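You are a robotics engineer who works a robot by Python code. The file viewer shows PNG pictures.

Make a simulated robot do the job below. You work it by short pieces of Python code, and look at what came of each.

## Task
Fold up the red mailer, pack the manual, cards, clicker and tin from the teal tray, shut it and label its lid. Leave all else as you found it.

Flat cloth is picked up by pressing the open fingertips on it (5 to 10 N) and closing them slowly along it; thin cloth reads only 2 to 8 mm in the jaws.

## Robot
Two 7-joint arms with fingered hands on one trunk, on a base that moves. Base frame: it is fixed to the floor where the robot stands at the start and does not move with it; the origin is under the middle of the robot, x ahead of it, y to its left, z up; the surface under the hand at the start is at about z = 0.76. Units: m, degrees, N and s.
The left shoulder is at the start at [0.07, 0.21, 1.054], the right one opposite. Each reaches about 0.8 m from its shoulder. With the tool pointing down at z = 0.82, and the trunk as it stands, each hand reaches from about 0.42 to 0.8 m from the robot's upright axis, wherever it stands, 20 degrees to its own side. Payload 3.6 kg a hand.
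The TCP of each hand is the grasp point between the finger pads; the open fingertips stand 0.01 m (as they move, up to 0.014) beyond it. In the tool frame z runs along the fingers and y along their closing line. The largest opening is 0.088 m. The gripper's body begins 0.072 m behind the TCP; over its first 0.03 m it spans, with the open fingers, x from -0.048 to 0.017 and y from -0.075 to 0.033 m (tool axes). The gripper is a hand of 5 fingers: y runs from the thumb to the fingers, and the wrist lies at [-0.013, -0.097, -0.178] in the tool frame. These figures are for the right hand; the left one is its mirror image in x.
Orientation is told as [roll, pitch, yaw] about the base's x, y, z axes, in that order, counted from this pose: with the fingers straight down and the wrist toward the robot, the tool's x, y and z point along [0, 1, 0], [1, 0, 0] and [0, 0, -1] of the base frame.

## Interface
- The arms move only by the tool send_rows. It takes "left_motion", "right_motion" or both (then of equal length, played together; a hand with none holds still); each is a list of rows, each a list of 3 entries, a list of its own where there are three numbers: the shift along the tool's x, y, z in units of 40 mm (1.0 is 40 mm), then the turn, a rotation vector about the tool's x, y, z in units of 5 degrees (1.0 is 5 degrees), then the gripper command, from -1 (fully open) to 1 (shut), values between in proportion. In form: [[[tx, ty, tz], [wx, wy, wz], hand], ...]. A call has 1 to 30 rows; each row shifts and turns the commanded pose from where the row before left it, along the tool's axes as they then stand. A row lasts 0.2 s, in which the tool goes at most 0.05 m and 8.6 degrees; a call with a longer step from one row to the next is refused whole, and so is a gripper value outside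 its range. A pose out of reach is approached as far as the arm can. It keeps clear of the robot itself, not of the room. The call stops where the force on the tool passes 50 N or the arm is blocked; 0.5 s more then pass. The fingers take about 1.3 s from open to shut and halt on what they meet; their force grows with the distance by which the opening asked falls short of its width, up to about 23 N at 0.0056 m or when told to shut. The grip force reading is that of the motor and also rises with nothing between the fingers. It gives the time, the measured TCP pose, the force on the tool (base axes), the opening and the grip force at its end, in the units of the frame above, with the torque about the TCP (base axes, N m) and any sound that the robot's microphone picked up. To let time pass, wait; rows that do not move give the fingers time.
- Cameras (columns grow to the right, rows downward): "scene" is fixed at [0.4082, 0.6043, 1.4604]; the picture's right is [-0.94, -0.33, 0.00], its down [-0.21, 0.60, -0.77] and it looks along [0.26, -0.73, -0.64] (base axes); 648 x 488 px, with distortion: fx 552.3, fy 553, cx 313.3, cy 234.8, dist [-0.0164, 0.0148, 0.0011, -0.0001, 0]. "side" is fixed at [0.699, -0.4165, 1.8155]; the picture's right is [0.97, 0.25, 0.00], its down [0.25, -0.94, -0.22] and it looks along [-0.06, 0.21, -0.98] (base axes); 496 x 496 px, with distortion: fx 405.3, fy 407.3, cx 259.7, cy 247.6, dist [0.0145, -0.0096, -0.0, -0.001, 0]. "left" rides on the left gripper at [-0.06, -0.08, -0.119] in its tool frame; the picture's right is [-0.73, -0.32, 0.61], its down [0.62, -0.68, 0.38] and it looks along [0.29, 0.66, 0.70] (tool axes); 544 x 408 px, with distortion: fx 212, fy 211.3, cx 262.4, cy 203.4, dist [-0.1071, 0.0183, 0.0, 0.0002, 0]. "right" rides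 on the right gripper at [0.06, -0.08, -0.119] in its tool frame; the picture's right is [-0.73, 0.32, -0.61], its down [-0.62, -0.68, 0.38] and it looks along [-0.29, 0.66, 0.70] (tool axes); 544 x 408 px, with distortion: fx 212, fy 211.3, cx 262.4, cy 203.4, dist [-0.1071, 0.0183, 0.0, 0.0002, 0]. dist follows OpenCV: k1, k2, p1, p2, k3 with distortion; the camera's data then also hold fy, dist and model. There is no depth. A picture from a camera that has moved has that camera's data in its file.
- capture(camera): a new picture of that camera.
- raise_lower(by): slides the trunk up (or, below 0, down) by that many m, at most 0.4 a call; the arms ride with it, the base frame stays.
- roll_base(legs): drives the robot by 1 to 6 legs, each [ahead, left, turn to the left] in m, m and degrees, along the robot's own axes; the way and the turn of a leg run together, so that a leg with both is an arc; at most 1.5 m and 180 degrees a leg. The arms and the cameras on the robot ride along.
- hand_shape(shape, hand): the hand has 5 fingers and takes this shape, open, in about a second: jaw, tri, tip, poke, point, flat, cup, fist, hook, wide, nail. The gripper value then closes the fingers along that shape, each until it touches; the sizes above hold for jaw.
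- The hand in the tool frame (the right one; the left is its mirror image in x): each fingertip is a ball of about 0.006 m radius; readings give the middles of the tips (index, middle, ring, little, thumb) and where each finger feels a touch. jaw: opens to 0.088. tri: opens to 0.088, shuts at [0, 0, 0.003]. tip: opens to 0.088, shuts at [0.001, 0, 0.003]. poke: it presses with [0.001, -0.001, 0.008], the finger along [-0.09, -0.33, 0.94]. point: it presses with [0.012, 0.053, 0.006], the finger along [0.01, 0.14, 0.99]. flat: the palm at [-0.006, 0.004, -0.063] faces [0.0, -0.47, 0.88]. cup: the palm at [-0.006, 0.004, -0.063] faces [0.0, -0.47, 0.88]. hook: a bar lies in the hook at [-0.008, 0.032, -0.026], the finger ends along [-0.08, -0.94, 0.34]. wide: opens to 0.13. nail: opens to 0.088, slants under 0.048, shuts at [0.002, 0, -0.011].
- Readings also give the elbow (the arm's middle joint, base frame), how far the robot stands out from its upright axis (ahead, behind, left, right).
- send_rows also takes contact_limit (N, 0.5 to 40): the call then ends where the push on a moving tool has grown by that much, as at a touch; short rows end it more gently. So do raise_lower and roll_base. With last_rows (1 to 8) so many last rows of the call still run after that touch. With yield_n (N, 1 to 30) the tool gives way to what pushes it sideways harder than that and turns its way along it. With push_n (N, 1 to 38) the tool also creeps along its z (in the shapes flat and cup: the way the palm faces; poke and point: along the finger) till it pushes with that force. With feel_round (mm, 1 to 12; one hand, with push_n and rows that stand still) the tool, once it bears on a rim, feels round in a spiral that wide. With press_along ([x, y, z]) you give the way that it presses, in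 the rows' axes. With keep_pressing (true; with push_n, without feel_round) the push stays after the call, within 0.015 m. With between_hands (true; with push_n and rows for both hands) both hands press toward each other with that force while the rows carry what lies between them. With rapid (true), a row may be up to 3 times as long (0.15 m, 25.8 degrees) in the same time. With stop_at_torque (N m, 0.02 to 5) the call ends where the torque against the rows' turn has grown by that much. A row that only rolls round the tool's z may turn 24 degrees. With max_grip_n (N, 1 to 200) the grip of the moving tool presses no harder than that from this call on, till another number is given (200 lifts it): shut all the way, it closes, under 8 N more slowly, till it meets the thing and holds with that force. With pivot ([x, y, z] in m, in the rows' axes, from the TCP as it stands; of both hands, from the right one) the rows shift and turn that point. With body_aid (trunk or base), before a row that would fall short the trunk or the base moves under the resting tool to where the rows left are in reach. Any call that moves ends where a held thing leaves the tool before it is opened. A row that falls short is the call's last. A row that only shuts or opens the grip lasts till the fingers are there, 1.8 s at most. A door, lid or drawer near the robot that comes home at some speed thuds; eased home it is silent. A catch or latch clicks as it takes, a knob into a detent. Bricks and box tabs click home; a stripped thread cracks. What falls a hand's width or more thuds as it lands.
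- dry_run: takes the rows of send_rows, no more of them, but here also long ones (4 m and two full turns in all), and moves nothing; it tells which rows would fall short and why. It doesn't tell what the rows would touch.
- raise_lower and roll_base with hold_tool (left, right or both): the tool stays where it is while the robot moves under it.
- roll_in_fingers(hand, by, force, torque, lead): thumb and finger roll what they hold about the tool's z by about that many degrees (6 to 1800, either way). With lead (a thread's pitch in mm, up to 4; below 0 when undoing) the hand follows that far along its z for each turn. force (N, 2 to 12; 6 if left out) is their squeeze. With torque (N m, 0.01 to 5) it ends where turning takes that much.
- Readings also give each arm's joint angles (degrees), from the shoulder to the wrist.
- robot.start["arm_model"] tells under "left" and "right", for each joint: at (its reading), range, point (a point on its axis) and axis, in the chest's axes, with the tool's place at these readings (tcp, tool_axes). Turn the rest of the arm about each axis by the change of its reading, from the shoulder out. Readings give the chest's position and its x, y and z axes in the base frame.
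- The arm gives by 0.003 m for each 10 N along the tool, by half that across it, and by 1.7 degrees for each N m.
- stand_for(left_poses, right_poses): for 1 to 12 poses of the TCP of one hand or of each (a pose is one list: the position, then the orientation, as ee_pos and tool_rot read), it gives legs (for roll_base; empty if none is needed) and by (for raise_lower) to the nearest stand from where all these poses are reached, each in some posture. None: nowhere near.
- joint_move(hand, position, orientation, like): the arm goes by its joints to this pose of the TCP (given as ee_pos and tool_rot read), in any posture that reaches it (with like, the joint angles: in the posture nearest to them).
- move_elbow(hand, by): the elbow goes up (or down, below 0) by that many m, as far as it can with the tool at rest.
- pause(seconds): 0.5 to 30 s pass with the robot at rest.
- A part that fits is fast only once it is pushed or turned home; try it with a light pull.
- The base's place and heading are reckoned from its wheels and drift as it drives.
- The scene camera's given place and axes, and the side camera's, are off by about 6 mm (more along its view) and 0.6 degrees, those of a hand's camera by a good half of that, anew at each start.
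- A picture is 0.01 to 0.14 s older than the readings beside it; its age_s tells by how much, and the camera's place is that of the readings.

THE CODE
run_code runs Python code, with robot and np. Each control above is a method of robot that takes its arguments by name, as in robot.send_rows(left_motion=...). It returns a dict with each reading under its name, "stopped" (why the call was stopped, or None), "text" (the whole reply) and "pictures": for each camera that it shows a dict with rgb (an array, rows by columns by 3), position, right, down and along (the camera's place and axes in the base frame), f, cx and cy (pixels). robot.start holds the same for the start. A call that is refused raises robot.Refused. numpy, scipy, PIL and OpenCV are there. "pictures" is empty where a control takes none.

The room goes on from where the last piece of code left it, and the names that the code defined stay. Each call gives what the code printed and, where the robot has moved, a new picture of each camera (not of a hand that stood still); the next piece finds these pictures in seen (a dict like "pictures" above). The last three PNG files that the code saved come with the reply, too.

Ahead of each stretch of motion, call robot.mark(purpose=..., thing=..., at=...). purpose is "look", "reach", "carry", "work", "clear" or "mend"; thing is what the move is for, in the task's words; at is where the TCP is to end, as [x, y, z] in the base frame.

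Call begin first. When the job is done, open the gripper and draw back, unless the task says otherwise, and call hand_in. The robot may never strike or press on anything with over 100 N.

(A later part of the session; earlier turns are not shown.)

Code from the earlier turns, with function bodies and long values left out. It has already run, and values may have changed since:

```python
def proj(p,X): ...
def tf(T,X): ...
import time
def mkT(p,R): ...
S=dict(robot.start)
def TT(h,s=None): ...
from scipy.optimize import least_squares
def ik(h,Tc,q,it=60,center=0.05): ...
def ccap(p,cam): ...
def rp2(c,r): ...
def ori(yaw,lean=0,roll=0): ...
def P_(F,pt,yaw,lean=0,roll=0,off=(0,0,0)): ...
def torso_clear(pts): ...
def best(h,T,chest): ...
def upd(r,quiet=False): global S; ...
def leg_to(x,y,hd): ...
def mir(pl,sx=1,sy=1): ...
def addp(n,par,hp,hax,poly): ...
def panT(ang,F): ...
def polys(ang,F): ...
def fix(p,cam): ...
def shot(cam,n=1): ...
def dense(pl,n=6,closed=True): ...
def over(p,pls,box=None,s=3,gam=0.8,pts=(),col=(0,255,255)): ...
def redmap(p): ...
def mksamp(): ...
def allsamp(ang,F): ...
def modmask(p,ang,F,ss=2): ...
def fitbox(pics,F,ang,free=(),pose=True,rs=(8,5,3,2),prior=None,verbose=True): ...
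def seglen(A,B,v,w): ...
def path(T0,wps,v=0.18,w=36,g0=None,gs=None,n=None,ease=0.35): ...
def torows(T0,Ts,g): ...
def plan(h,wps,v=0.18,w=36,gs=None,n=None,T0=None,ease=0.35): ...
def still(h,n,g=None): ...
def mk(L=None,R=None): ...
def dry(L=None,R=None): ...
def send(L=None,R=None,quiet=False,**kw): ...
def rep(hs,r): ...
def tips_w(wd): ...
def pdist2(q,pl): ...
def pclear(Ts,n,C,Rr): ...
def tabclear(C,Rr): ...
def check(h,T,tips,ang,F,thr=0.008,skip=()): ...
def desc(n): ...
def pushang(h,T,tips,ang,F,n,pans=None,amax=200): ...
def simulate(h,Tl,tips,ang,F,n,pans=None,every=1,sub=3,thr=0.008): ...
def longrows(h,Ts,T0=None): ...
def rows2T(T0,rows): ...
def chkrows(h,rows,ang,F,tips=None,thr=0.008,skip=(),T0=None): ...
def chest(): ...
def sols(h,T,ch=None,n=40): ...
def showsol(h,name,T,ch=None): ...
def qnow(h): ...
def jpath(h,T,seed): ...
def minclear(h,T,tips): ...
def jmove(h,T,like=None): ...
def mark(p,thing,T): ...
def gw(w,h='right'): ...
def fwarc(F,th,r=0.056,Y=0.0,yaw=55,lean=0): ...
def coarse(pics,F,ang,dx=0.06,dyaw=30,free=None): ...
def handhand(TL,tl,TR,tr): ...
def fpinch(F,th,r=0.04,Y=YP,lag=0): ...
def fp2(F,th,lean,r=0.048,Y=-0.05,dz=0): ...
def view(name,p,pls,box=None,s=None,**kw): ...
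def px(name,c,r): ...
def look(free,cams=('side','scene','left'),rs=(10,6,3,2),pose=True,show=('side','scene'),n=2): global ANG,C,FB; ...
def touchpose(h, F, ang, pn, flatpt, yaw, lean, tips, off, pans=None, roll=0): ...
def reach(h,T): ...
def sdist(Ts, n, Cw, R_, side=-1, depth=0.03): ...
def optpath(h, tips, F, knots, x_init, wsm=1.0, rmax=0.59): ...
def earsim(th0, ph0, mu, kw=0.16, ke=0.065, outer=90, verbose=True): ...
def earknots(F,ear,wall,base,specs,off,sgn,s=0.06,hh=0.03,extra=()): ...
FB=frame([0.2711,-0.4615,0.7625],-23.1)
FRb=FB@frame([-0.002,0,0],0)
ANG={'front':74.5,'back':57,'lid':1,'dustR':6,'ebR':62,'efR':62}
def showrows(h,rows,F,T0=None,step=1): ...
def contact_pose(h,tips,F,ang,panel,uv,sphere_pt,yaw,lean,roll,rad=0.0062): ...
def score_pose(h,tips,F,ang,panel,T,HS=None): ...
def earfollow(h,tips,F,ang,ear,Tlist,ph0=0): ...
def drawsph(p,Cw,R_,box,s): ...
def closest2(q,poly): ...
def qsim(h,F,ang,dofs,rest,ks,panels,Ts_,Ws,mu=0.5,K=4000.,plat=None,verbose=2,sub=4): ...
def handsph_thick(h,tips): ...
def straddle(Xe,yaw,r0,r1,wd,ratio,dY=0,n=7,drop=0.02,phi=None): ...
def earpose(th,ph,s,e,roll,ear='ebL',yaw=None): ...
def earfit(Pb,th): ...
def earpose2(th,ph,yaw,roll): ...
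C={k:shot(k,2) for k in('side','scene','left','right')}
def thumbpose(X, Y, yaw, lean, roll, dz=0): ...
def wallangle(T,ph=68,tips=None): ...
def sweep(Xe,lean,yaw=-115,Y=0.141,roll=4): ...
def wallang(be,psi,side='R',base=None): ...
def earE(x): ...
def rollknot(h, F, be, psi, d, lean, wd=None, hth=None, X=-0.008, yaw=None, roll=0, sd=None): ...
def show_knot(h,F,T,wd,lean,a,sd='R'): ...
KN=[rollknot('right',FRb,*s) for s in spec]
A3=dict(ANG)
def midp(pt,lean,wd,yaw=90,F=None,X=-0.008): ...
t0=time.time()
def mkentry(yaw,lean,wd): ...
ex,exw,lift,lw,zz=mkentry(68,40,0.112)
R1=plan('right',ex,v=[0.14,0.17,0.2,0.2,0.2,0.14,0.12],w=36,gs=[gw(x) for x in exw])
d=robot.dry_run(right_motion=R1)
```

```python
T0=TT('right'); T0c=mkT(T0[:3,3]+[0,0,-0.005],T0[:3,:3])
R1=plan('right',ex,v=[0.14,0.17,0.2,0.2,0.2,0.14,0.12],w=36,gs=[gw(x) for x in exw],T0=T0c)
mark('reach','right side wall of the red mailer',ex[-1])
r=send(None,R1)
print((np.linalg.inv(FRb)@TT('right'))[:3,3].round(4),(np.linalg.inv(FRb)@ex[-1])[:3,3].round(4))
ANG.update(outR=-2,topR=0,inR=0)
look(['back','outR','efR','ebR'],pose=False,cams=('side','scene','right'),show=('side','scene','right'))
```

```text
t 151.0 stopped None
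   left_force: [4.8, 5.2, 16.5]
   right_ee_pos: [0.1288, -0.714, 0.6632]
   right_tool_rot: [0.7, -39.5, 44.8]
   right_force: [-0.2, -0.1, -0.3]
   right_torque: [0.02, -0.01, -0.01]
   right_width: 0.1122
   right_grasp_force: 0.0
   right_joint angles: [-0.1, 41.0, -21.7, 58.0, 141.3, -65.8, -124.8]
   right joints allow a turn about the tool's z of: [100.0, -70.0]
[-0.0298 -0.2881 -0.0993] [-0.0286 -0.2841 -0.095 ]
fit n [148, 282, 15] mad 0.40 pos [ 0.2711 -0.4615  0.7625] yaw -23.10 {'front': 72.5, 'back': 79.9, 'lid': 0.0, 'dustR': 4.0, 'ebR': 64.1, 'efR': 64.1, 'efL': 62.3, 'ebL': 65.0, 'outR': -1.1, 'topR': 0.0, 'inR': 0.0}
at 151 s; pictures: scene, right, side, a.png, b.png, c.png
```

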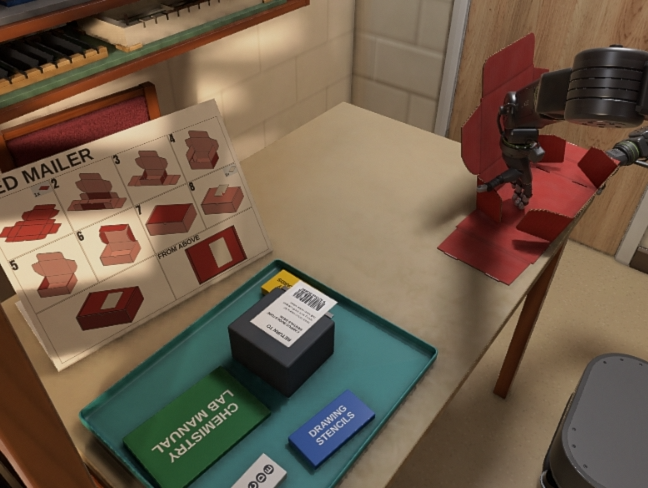

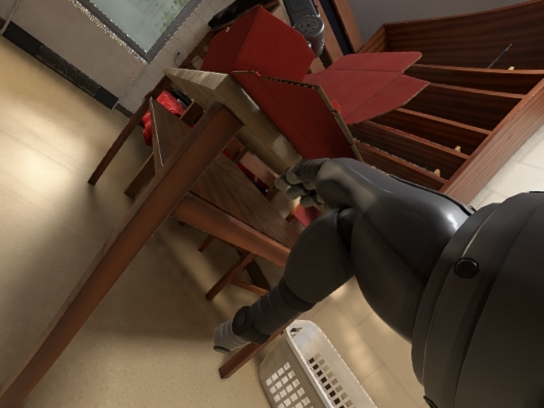

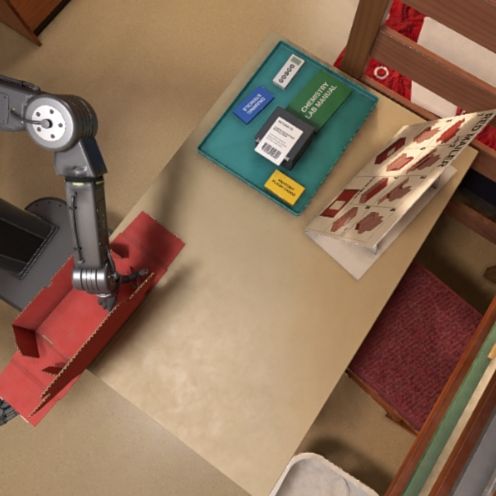

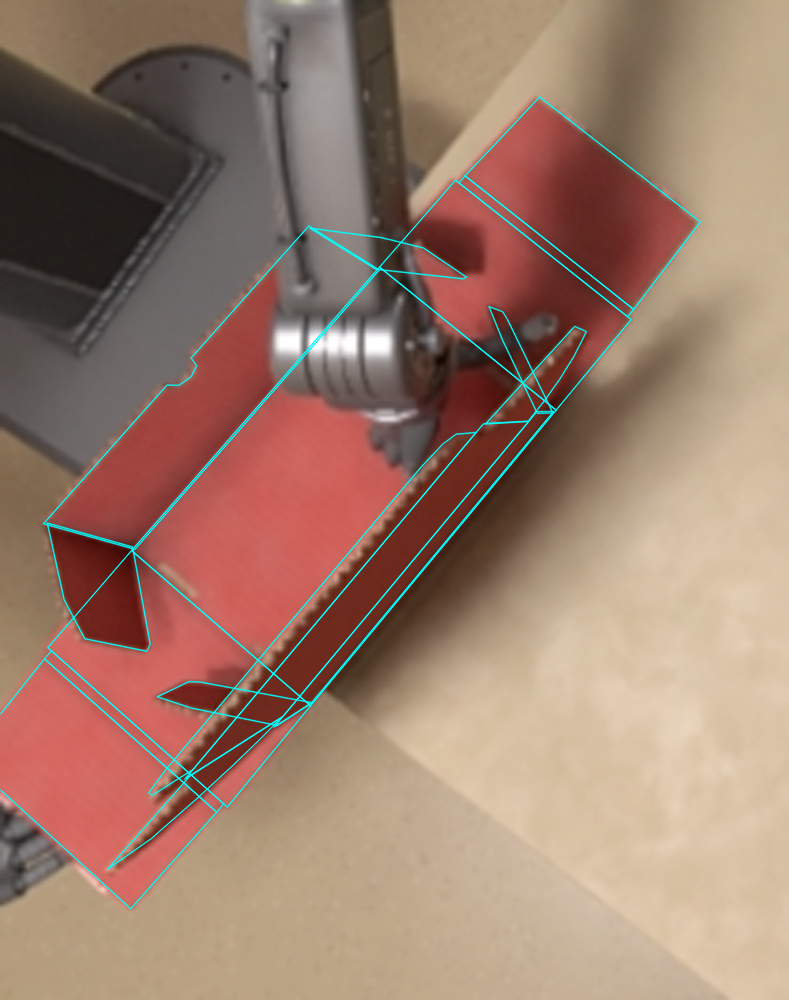

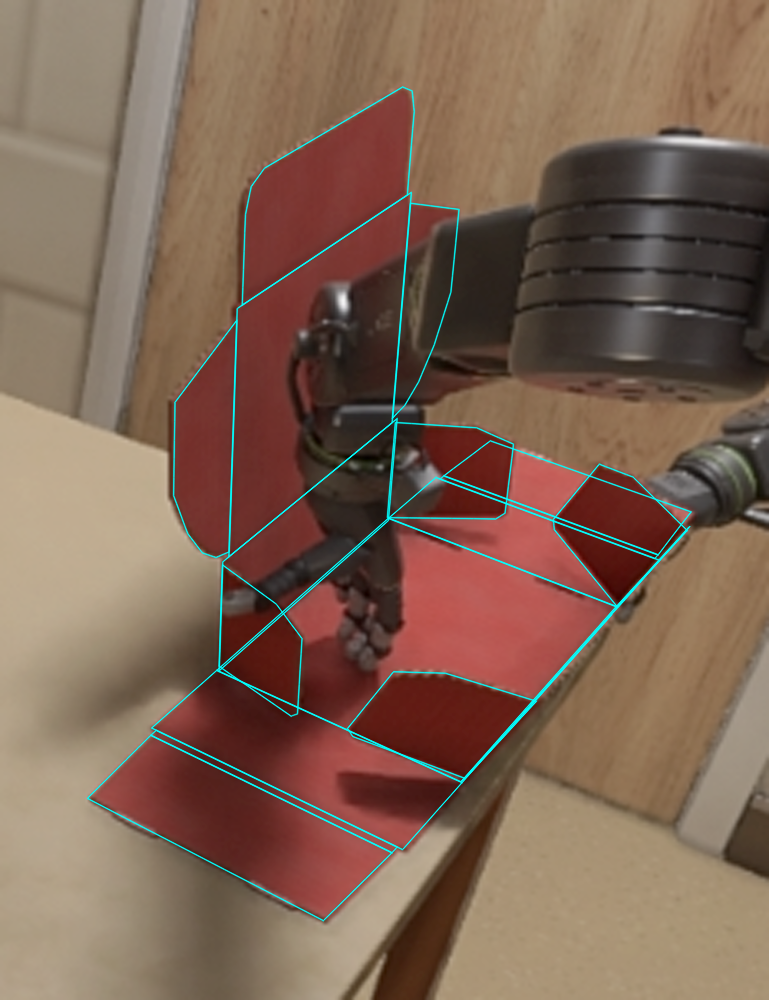

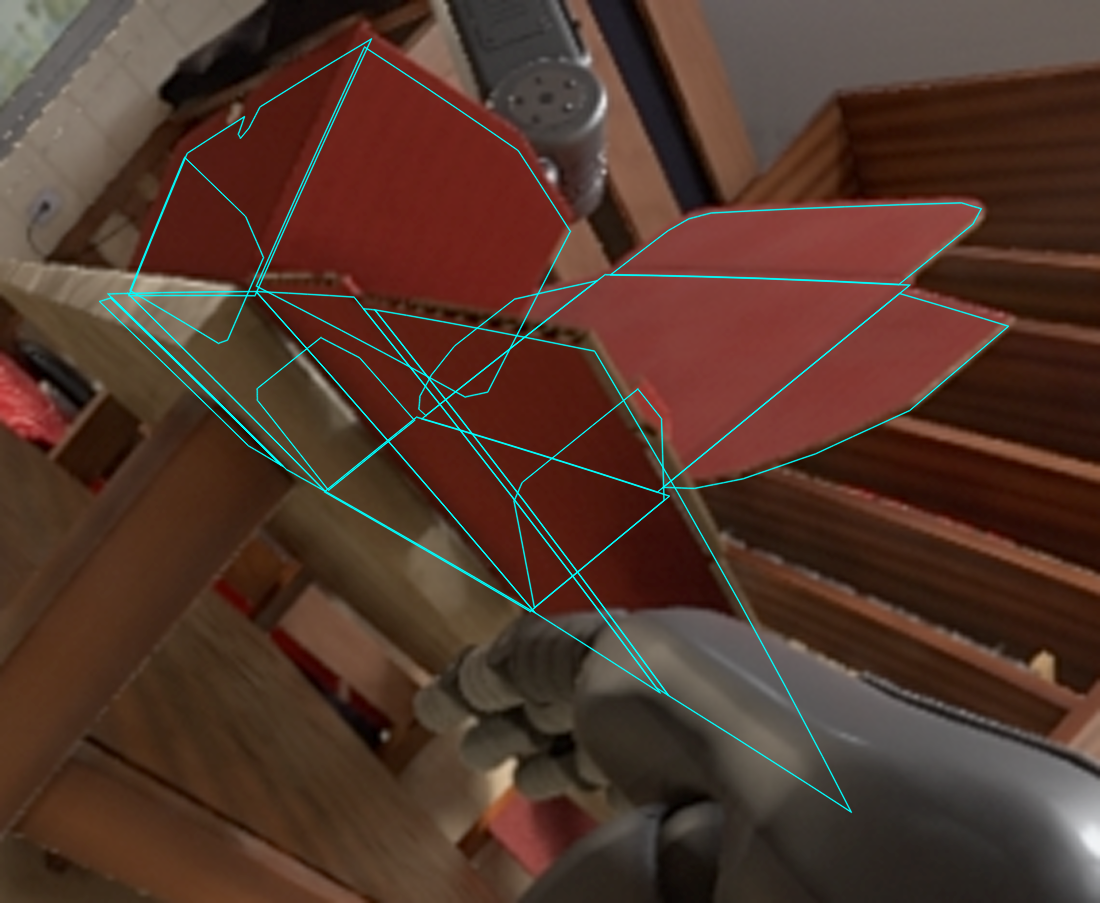

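```python
R2=plan('right',lift[:4],v=0.075,w=25,gs=[gw(x) for x in lw[:4]])
mark('work','right side wall of the red mailer',lift[3])
r=send(None,R2)
print((np.linalg.inv(FRb)@TT('right'))[:3,3].round(4),(np.linalg.inv(FRb)@lift[3])[:3,3].round(4))
ANG.update(wallang(39,27))
look(['back','outR','inR','efR','ebR'],pose=False,cams=('side','scene'),show=('side','scene','right'))
```

```text
t 154.1 stopped None
   left_force: [5.0, 4.9, 17.6]
   right_ee_pos: [0.1659, -0.6824, 0.8149]
   right_tool_rot: [-0.3, -49.9, 66.8]
   right_force: [-1.1, -1.1, -1.0]
   right_torque: [0.0, 0.04, 0.01]
   right_width: 0.0808
   right_grasp_force: 0.1
   right_touch: [-, [-0.0086, 0.0597, -0.0077], -, -, -]
   right_joint angles: [10.0, 49.0, -24.7, 73.4, 142.7, -79.5, -109.3]
   right joints allow a turn about the tool's z of: [90.0, 0.0]
[-0.0081 -0.2445  0.0524] [-0.008  -0.2449  0.0524]
fit n [132, 182] mad 0.44 pos [ 0.2711 -0.4615  0.7625] yaw -23.10 {'front': 72.5, 'back': 78.8, 'lid': 0.0, 'dustR': 4.0, 'ebR': 78.1, 'efR': 62.4, 'efL': 62.3, 'ebL': 65.0, 'outR': 27.4, 'topR': 13.5, 'inR': 24.3}
at 154 s; pictures: scene, right, side, a.png, b.png, c.png
```

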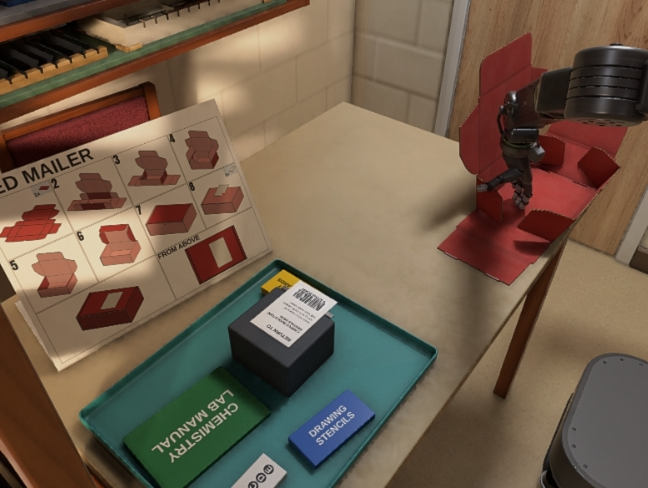

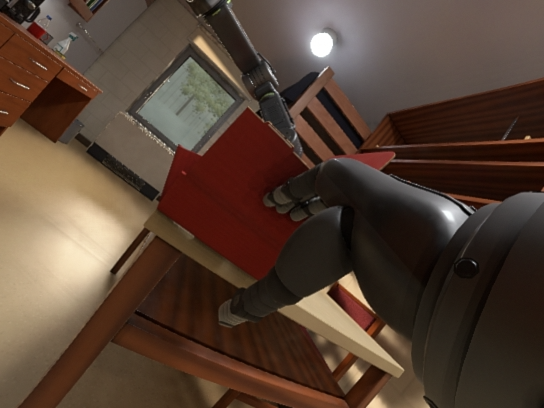

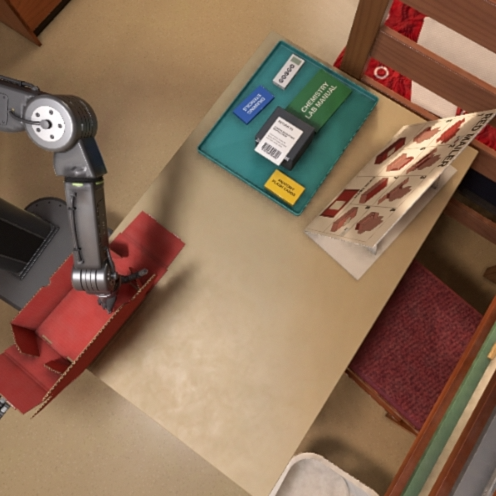

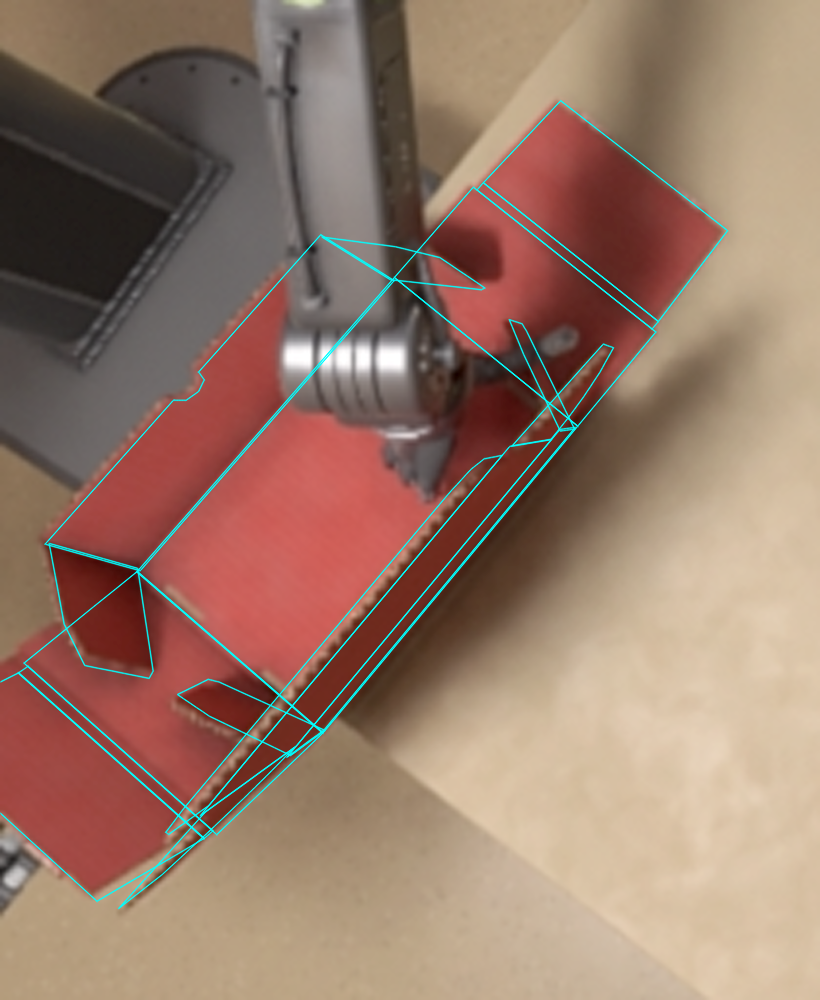

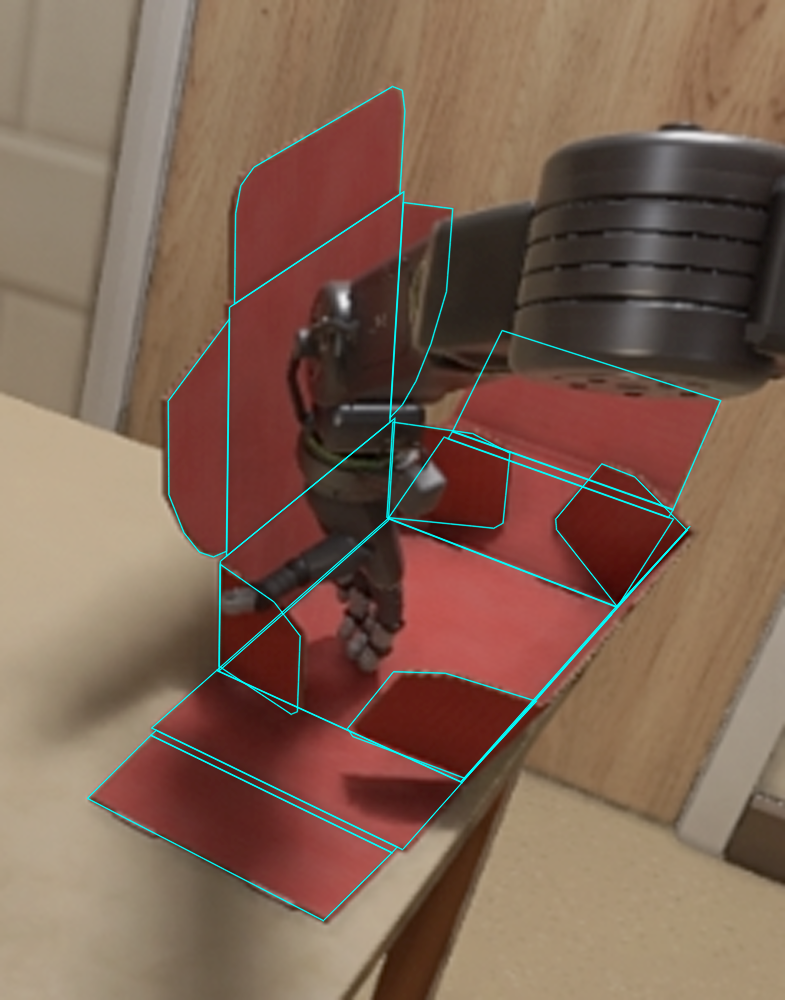

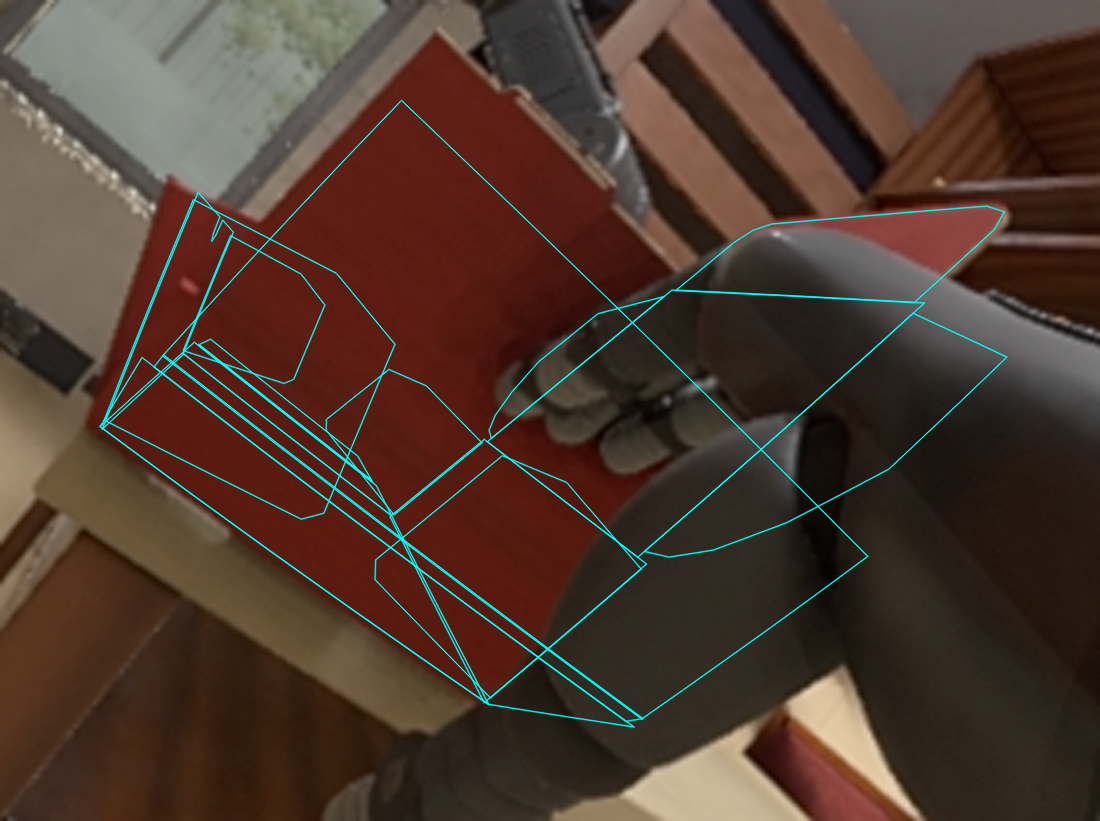

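```python
obs=[('inR',[-0.0752,-0.2843,-0.002],px('c',438,32)),('outR',[-0.0818,-0.2015,-0.002],px('c',180,283)),('base',[-0.0818,-0.1222,-0.002],px('c',92,422))]
def f(x):
    a=dict(ANG); a.update(outR=x[0],topR=x[1]/2,inR=x[1]/2); F=FRb@mkT([x[2]*0.001,x[3]*0.001,x[4]*0.001],np.eye(3)); Ts=panT(a,F); r=[]
    for n,p,o in obs:
        uv=o[1] if isinstance(o,tuple) and isinstance(o[0],dict) else o
        r+=list(proj(C['right'],tf(Ts[n],p))-np.array(uv))
    return np.r_[r,x[2:]/3]
so=least_squares(f,[39,27,0,0,0]); print(so.x.round(1),so.fun.round(1))
ANG.update(outR=so.x[0],topR=so.x[1]/2,inR=so.x[1]/2,ebR=66,efR=64)
pl=polys(ANG,FB); sub=[pl[k] for k in('outR','inR','ebR','efR')]
view('a',C['side'],sub); view('b',C['scene'],sub); view('c',C['left'],sub,box=(0,0,300,230))
```

```text
[42.9 19.6 -1.8  0.2  1.5] [-0.1 -0.1  0.9  0.9 -0.9 -0.6 -0.6  0.1  0.5]
at 154 s; pictures: a.png, b.png, c.png
```

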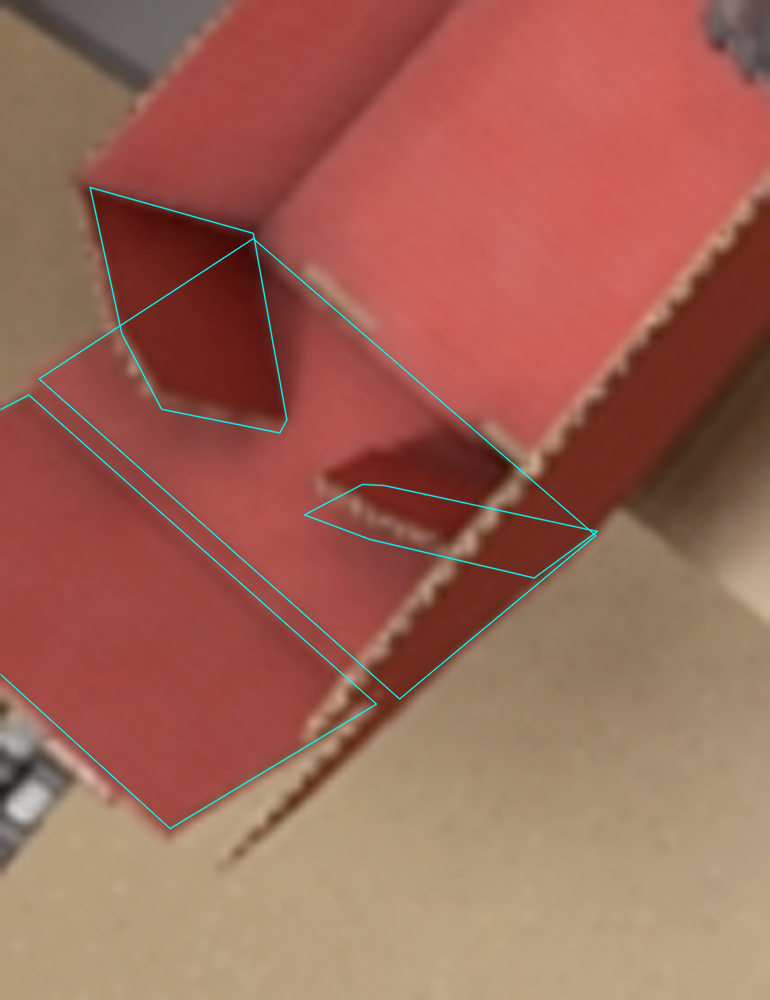

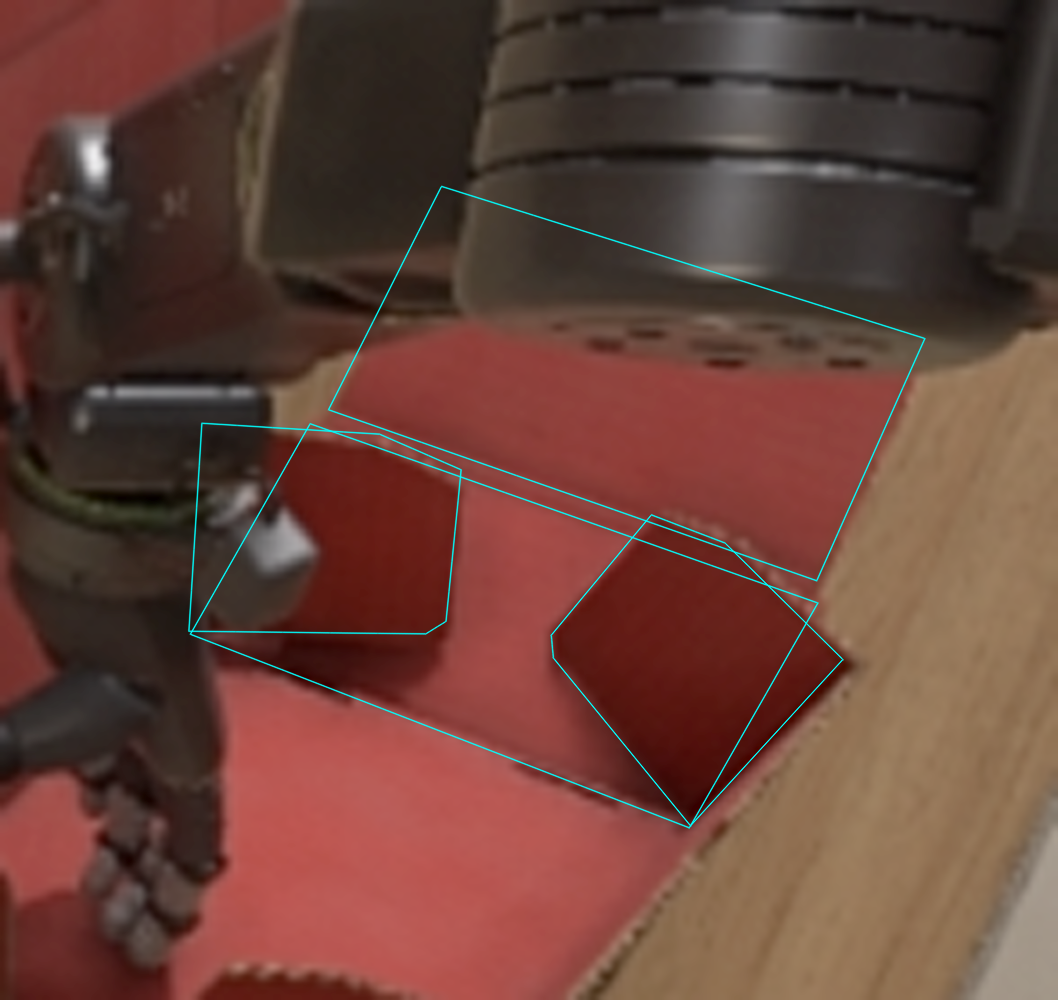

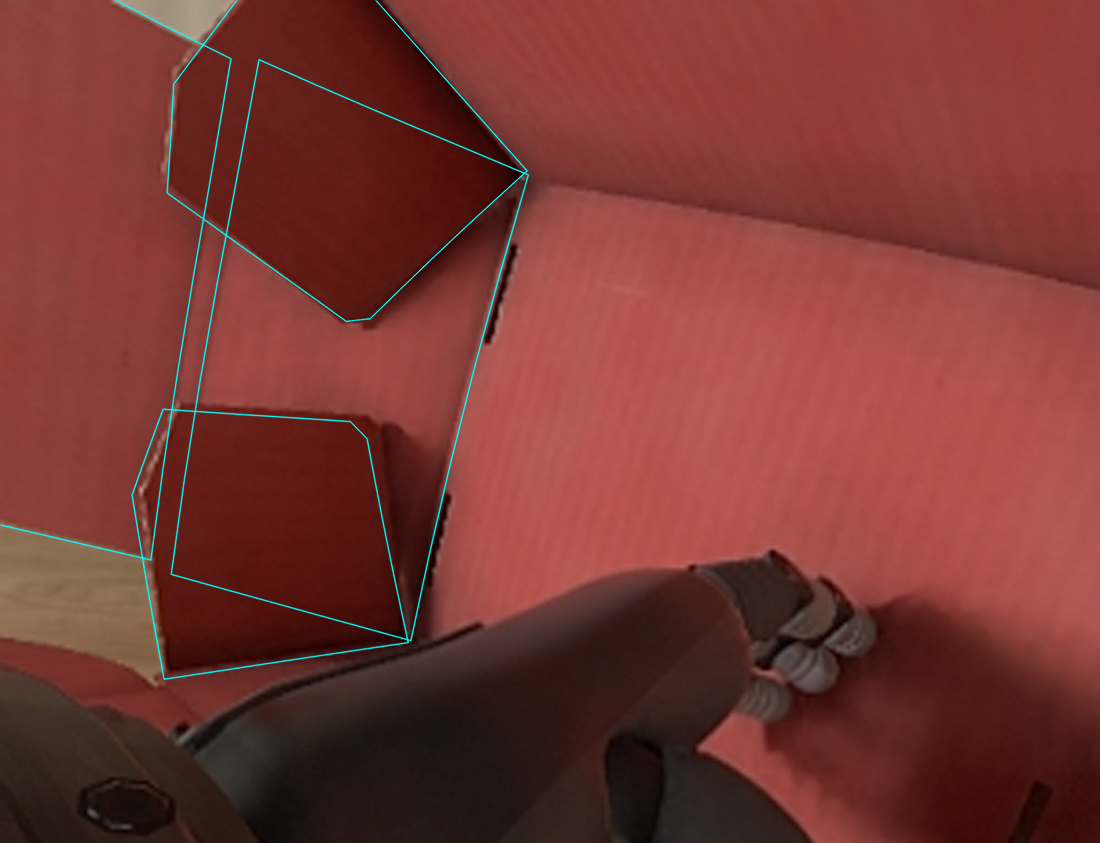

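```python
kk=KN[2:7]
R3=plan('right',[k[0] for k in kk],v=0.07,w=22,gs=[gw(k[1]) for k in kk]); print(len(R3))
d=robot.dry_run(right_motion=R3); print(d['text'].split('\n')[0])
if 'every row' in d['text']:
    mark('work','right side wall of the red mailer',kk[-1][0])
    r=send(None,R3)
    print((np.linalg.inv(FRb)@TT('right'))[:3,3].round(4),(np.linalg.inv(FRb)@kk[-1][0])[:3,3].round(4),S['right_fingertips'])
    ANG.update(wallang(90,72))
    C={k:shot(k,2) for k in('side','scene','left','right')}
    pl=polys(ANG,FB); sub=[pl[k] for k in('outR','inR','ebR','efR','front','back')]
    view('a',C['right'],[tf(FRb@np.linalg.inv(FB),p) for p in sub[:2]+sub[3:4]]); view('b',C['scene'],sub); view('c',C['left'],sub,box=(0,0,300,230))
```

```text
15
every row is in reach
t 157.8 stopped None
   left_force: [3.9, 3.5, 16.3]
   right_ee_pos: [0.2214, -0.5544, 0.8469]
   right_tool_rot: [-0.2, -43.6, 66.9]
   right_force: [-1.8, -3.6, 1.6]
   right_torque: [0.06, -0.04, 0.01]
   right_width: 0.0609
   right_grasp_force: 3.5
   right_touch: [-, [-0.0083, 0.035, 0.0094], -, -, [0.0001, -0.0303, 0.0077]]
   right_joint angles: [17.6, 46.1, -37.4, 95.2, 130.4, -53.4, -91.5]
   right joints allow a turn about the tool's z of: [50.0, -120.0]
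[-0.0073 -0.105   0.0844] [-0.008  -0.1032  0.0823] [[0.0038, 0.0403, 0.0035], [-0.0093, 0.0356, 0.0025], [-0.0231, 0.0339, 0.0004], [-0.0356, 0.0364, -0.0112], [-0.0005, -0.0333, 0.0033]]
at 158 s; pictures: scene, right, side, a.png, b.png, c.png
```

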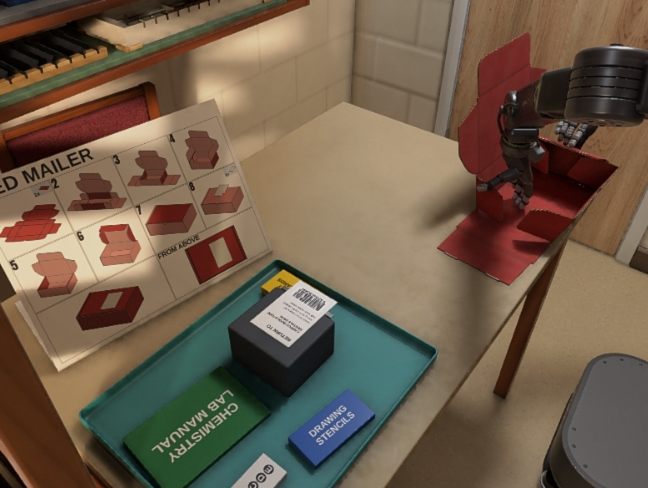

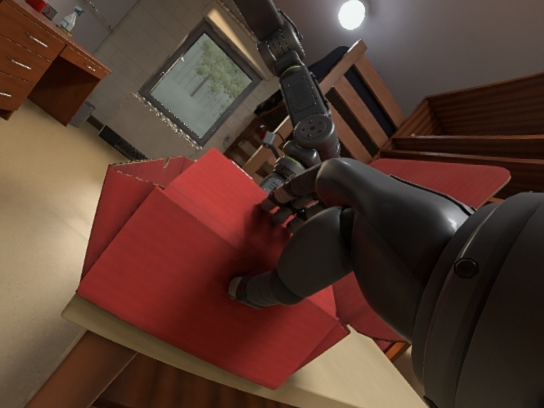

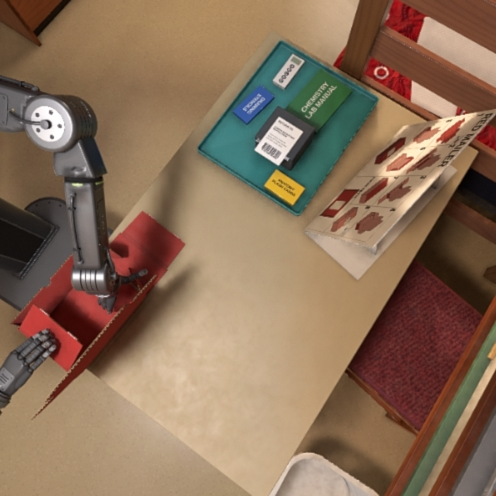

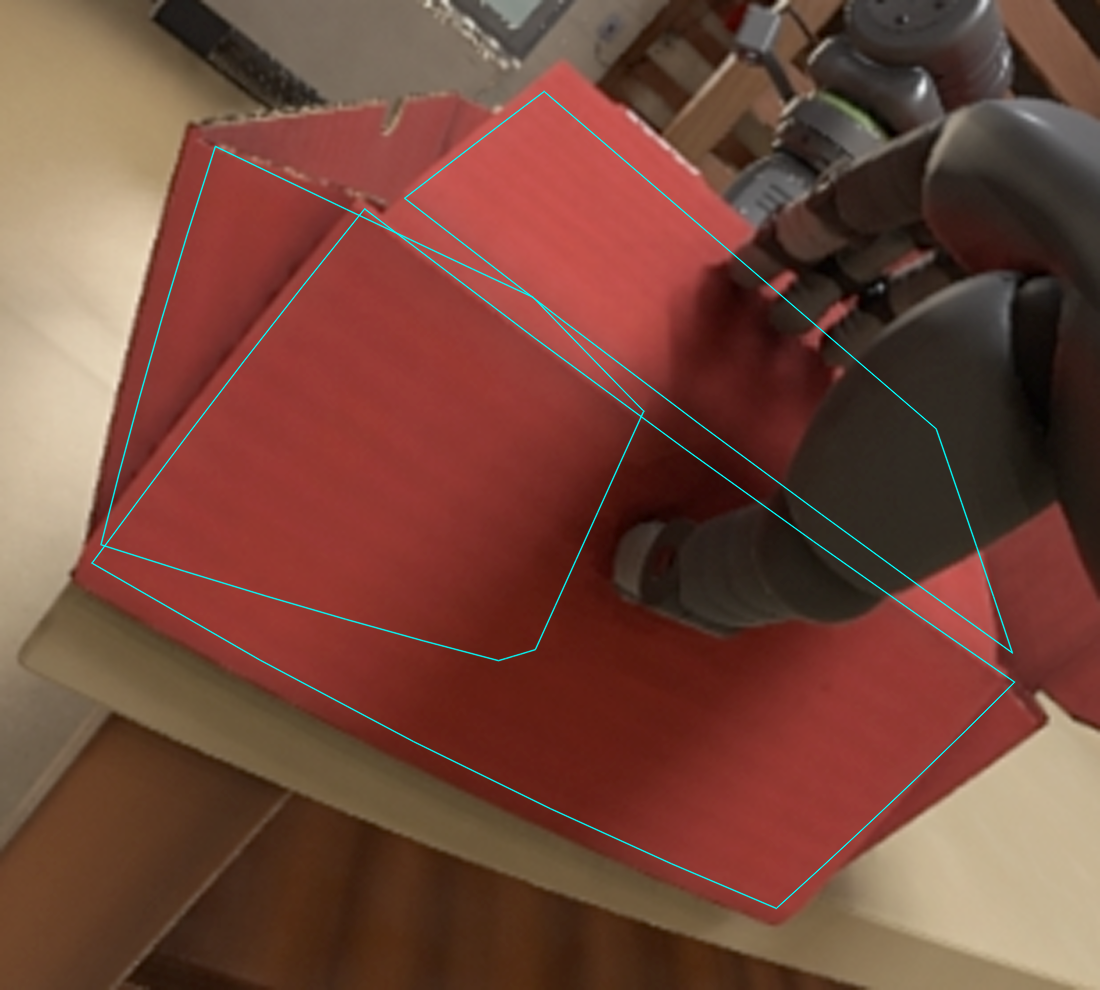

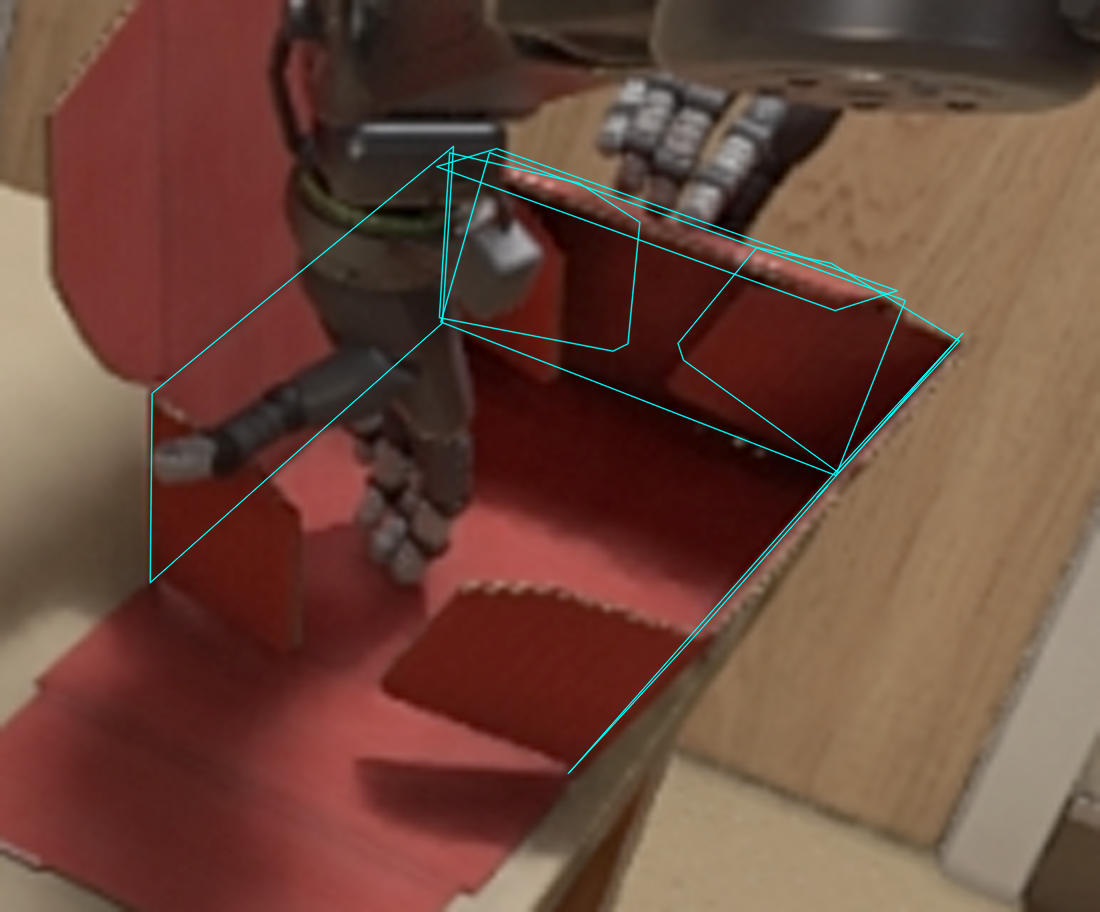

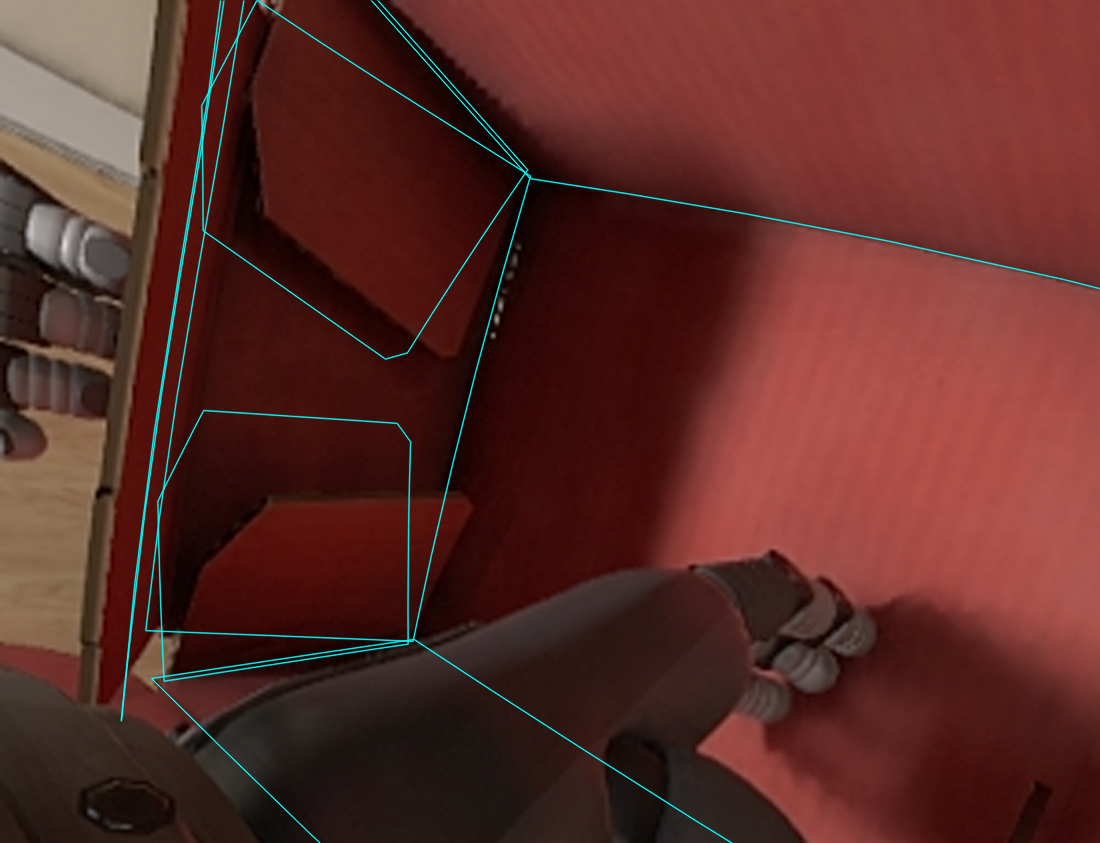

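```python
def shiftF(T,F,d): return mkT(T[:3,3]+F[:3,:3]@np.array(d,float),T[:3,:3])
kk=KN[7:10]
wps=[shiftF(k[0],FRb,[0,-0.003,-0.001]) for k in kk]
R4=plan('right',wps,v=0.03,w=20,gs=[gw(k[1]+0.001) for k in kk]); print(len(R4))
mark('work','right inner wall of the red mailer',wps[-1])
r=send(None,R4)
print(tf(np.linalg.inv(FRb)@TT('right'),np.array(S['right_fingertips'])).round(4))
ANG.update(wallang(90,135)); ANG.update(ebR=90,efR=90)
C={k:shot(k,2) for k in('side','scene','left','right')}
pl=polys(ANG,FB); sub=[pl[k] for k in('outR','inR','ebR','efR','front','back')]
view('a',C['right'],[tf(FRb@np.linalg.inv(FB),p) for p in sub[:2]+sub[3:4]]); view('b',C['scene'],sub); view('c',C['left'],sub,box=(0,0,300,230))
```

```text
11
t 160.2 stopped stopped in row 10 (right hand): the force on the tool passed its limit at 53 N (the readings are from after the stop); the commanded pose is now the measured one
   left_force: [1.1, 1.4, 6.1]
   right_ee_pos: [0.2252, -0.5502, 0.8439]
   right_tool_rot: [-1.2, -19.9, 67.6]
   right_force: [-2.6, 0.1, 11.2]
   right_torque: [0.3, -0.19, 0.05]
   right_width: 0.0529
   right_grasp_force: 0.1
   right_touch: [[0.0069, 0.033, 0.009], [-0.0053, 0.0315, 0.0097], -, -, -]
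   right_joint angles: [33.5, 51.5, -52.5, 105.7, 101.9, -48.2, -59.4]
   right joints allow a turn about the tool's z of: [90.0, -150.0]
   stops so far: 1, the hardest at 53 N
   stopped in row 10 (right hand): the force on the tool passed its limit at 53 N (the readings are from after the stop); the commanded pose is now the measured one
[[-0.0107 -0.0683  0.0883]
 [ 0.002  -0.0679  0.0891]
 [ 0.0174 -0.0678  0.0923]
 [ 0.0304 -0.0713  0.1034]
 [-0.0049 -0.1295  0.068 ]]
at 161 s; hardest force stop 53 N; pictures: scene, right, side, a.png, b.png, c.png
```

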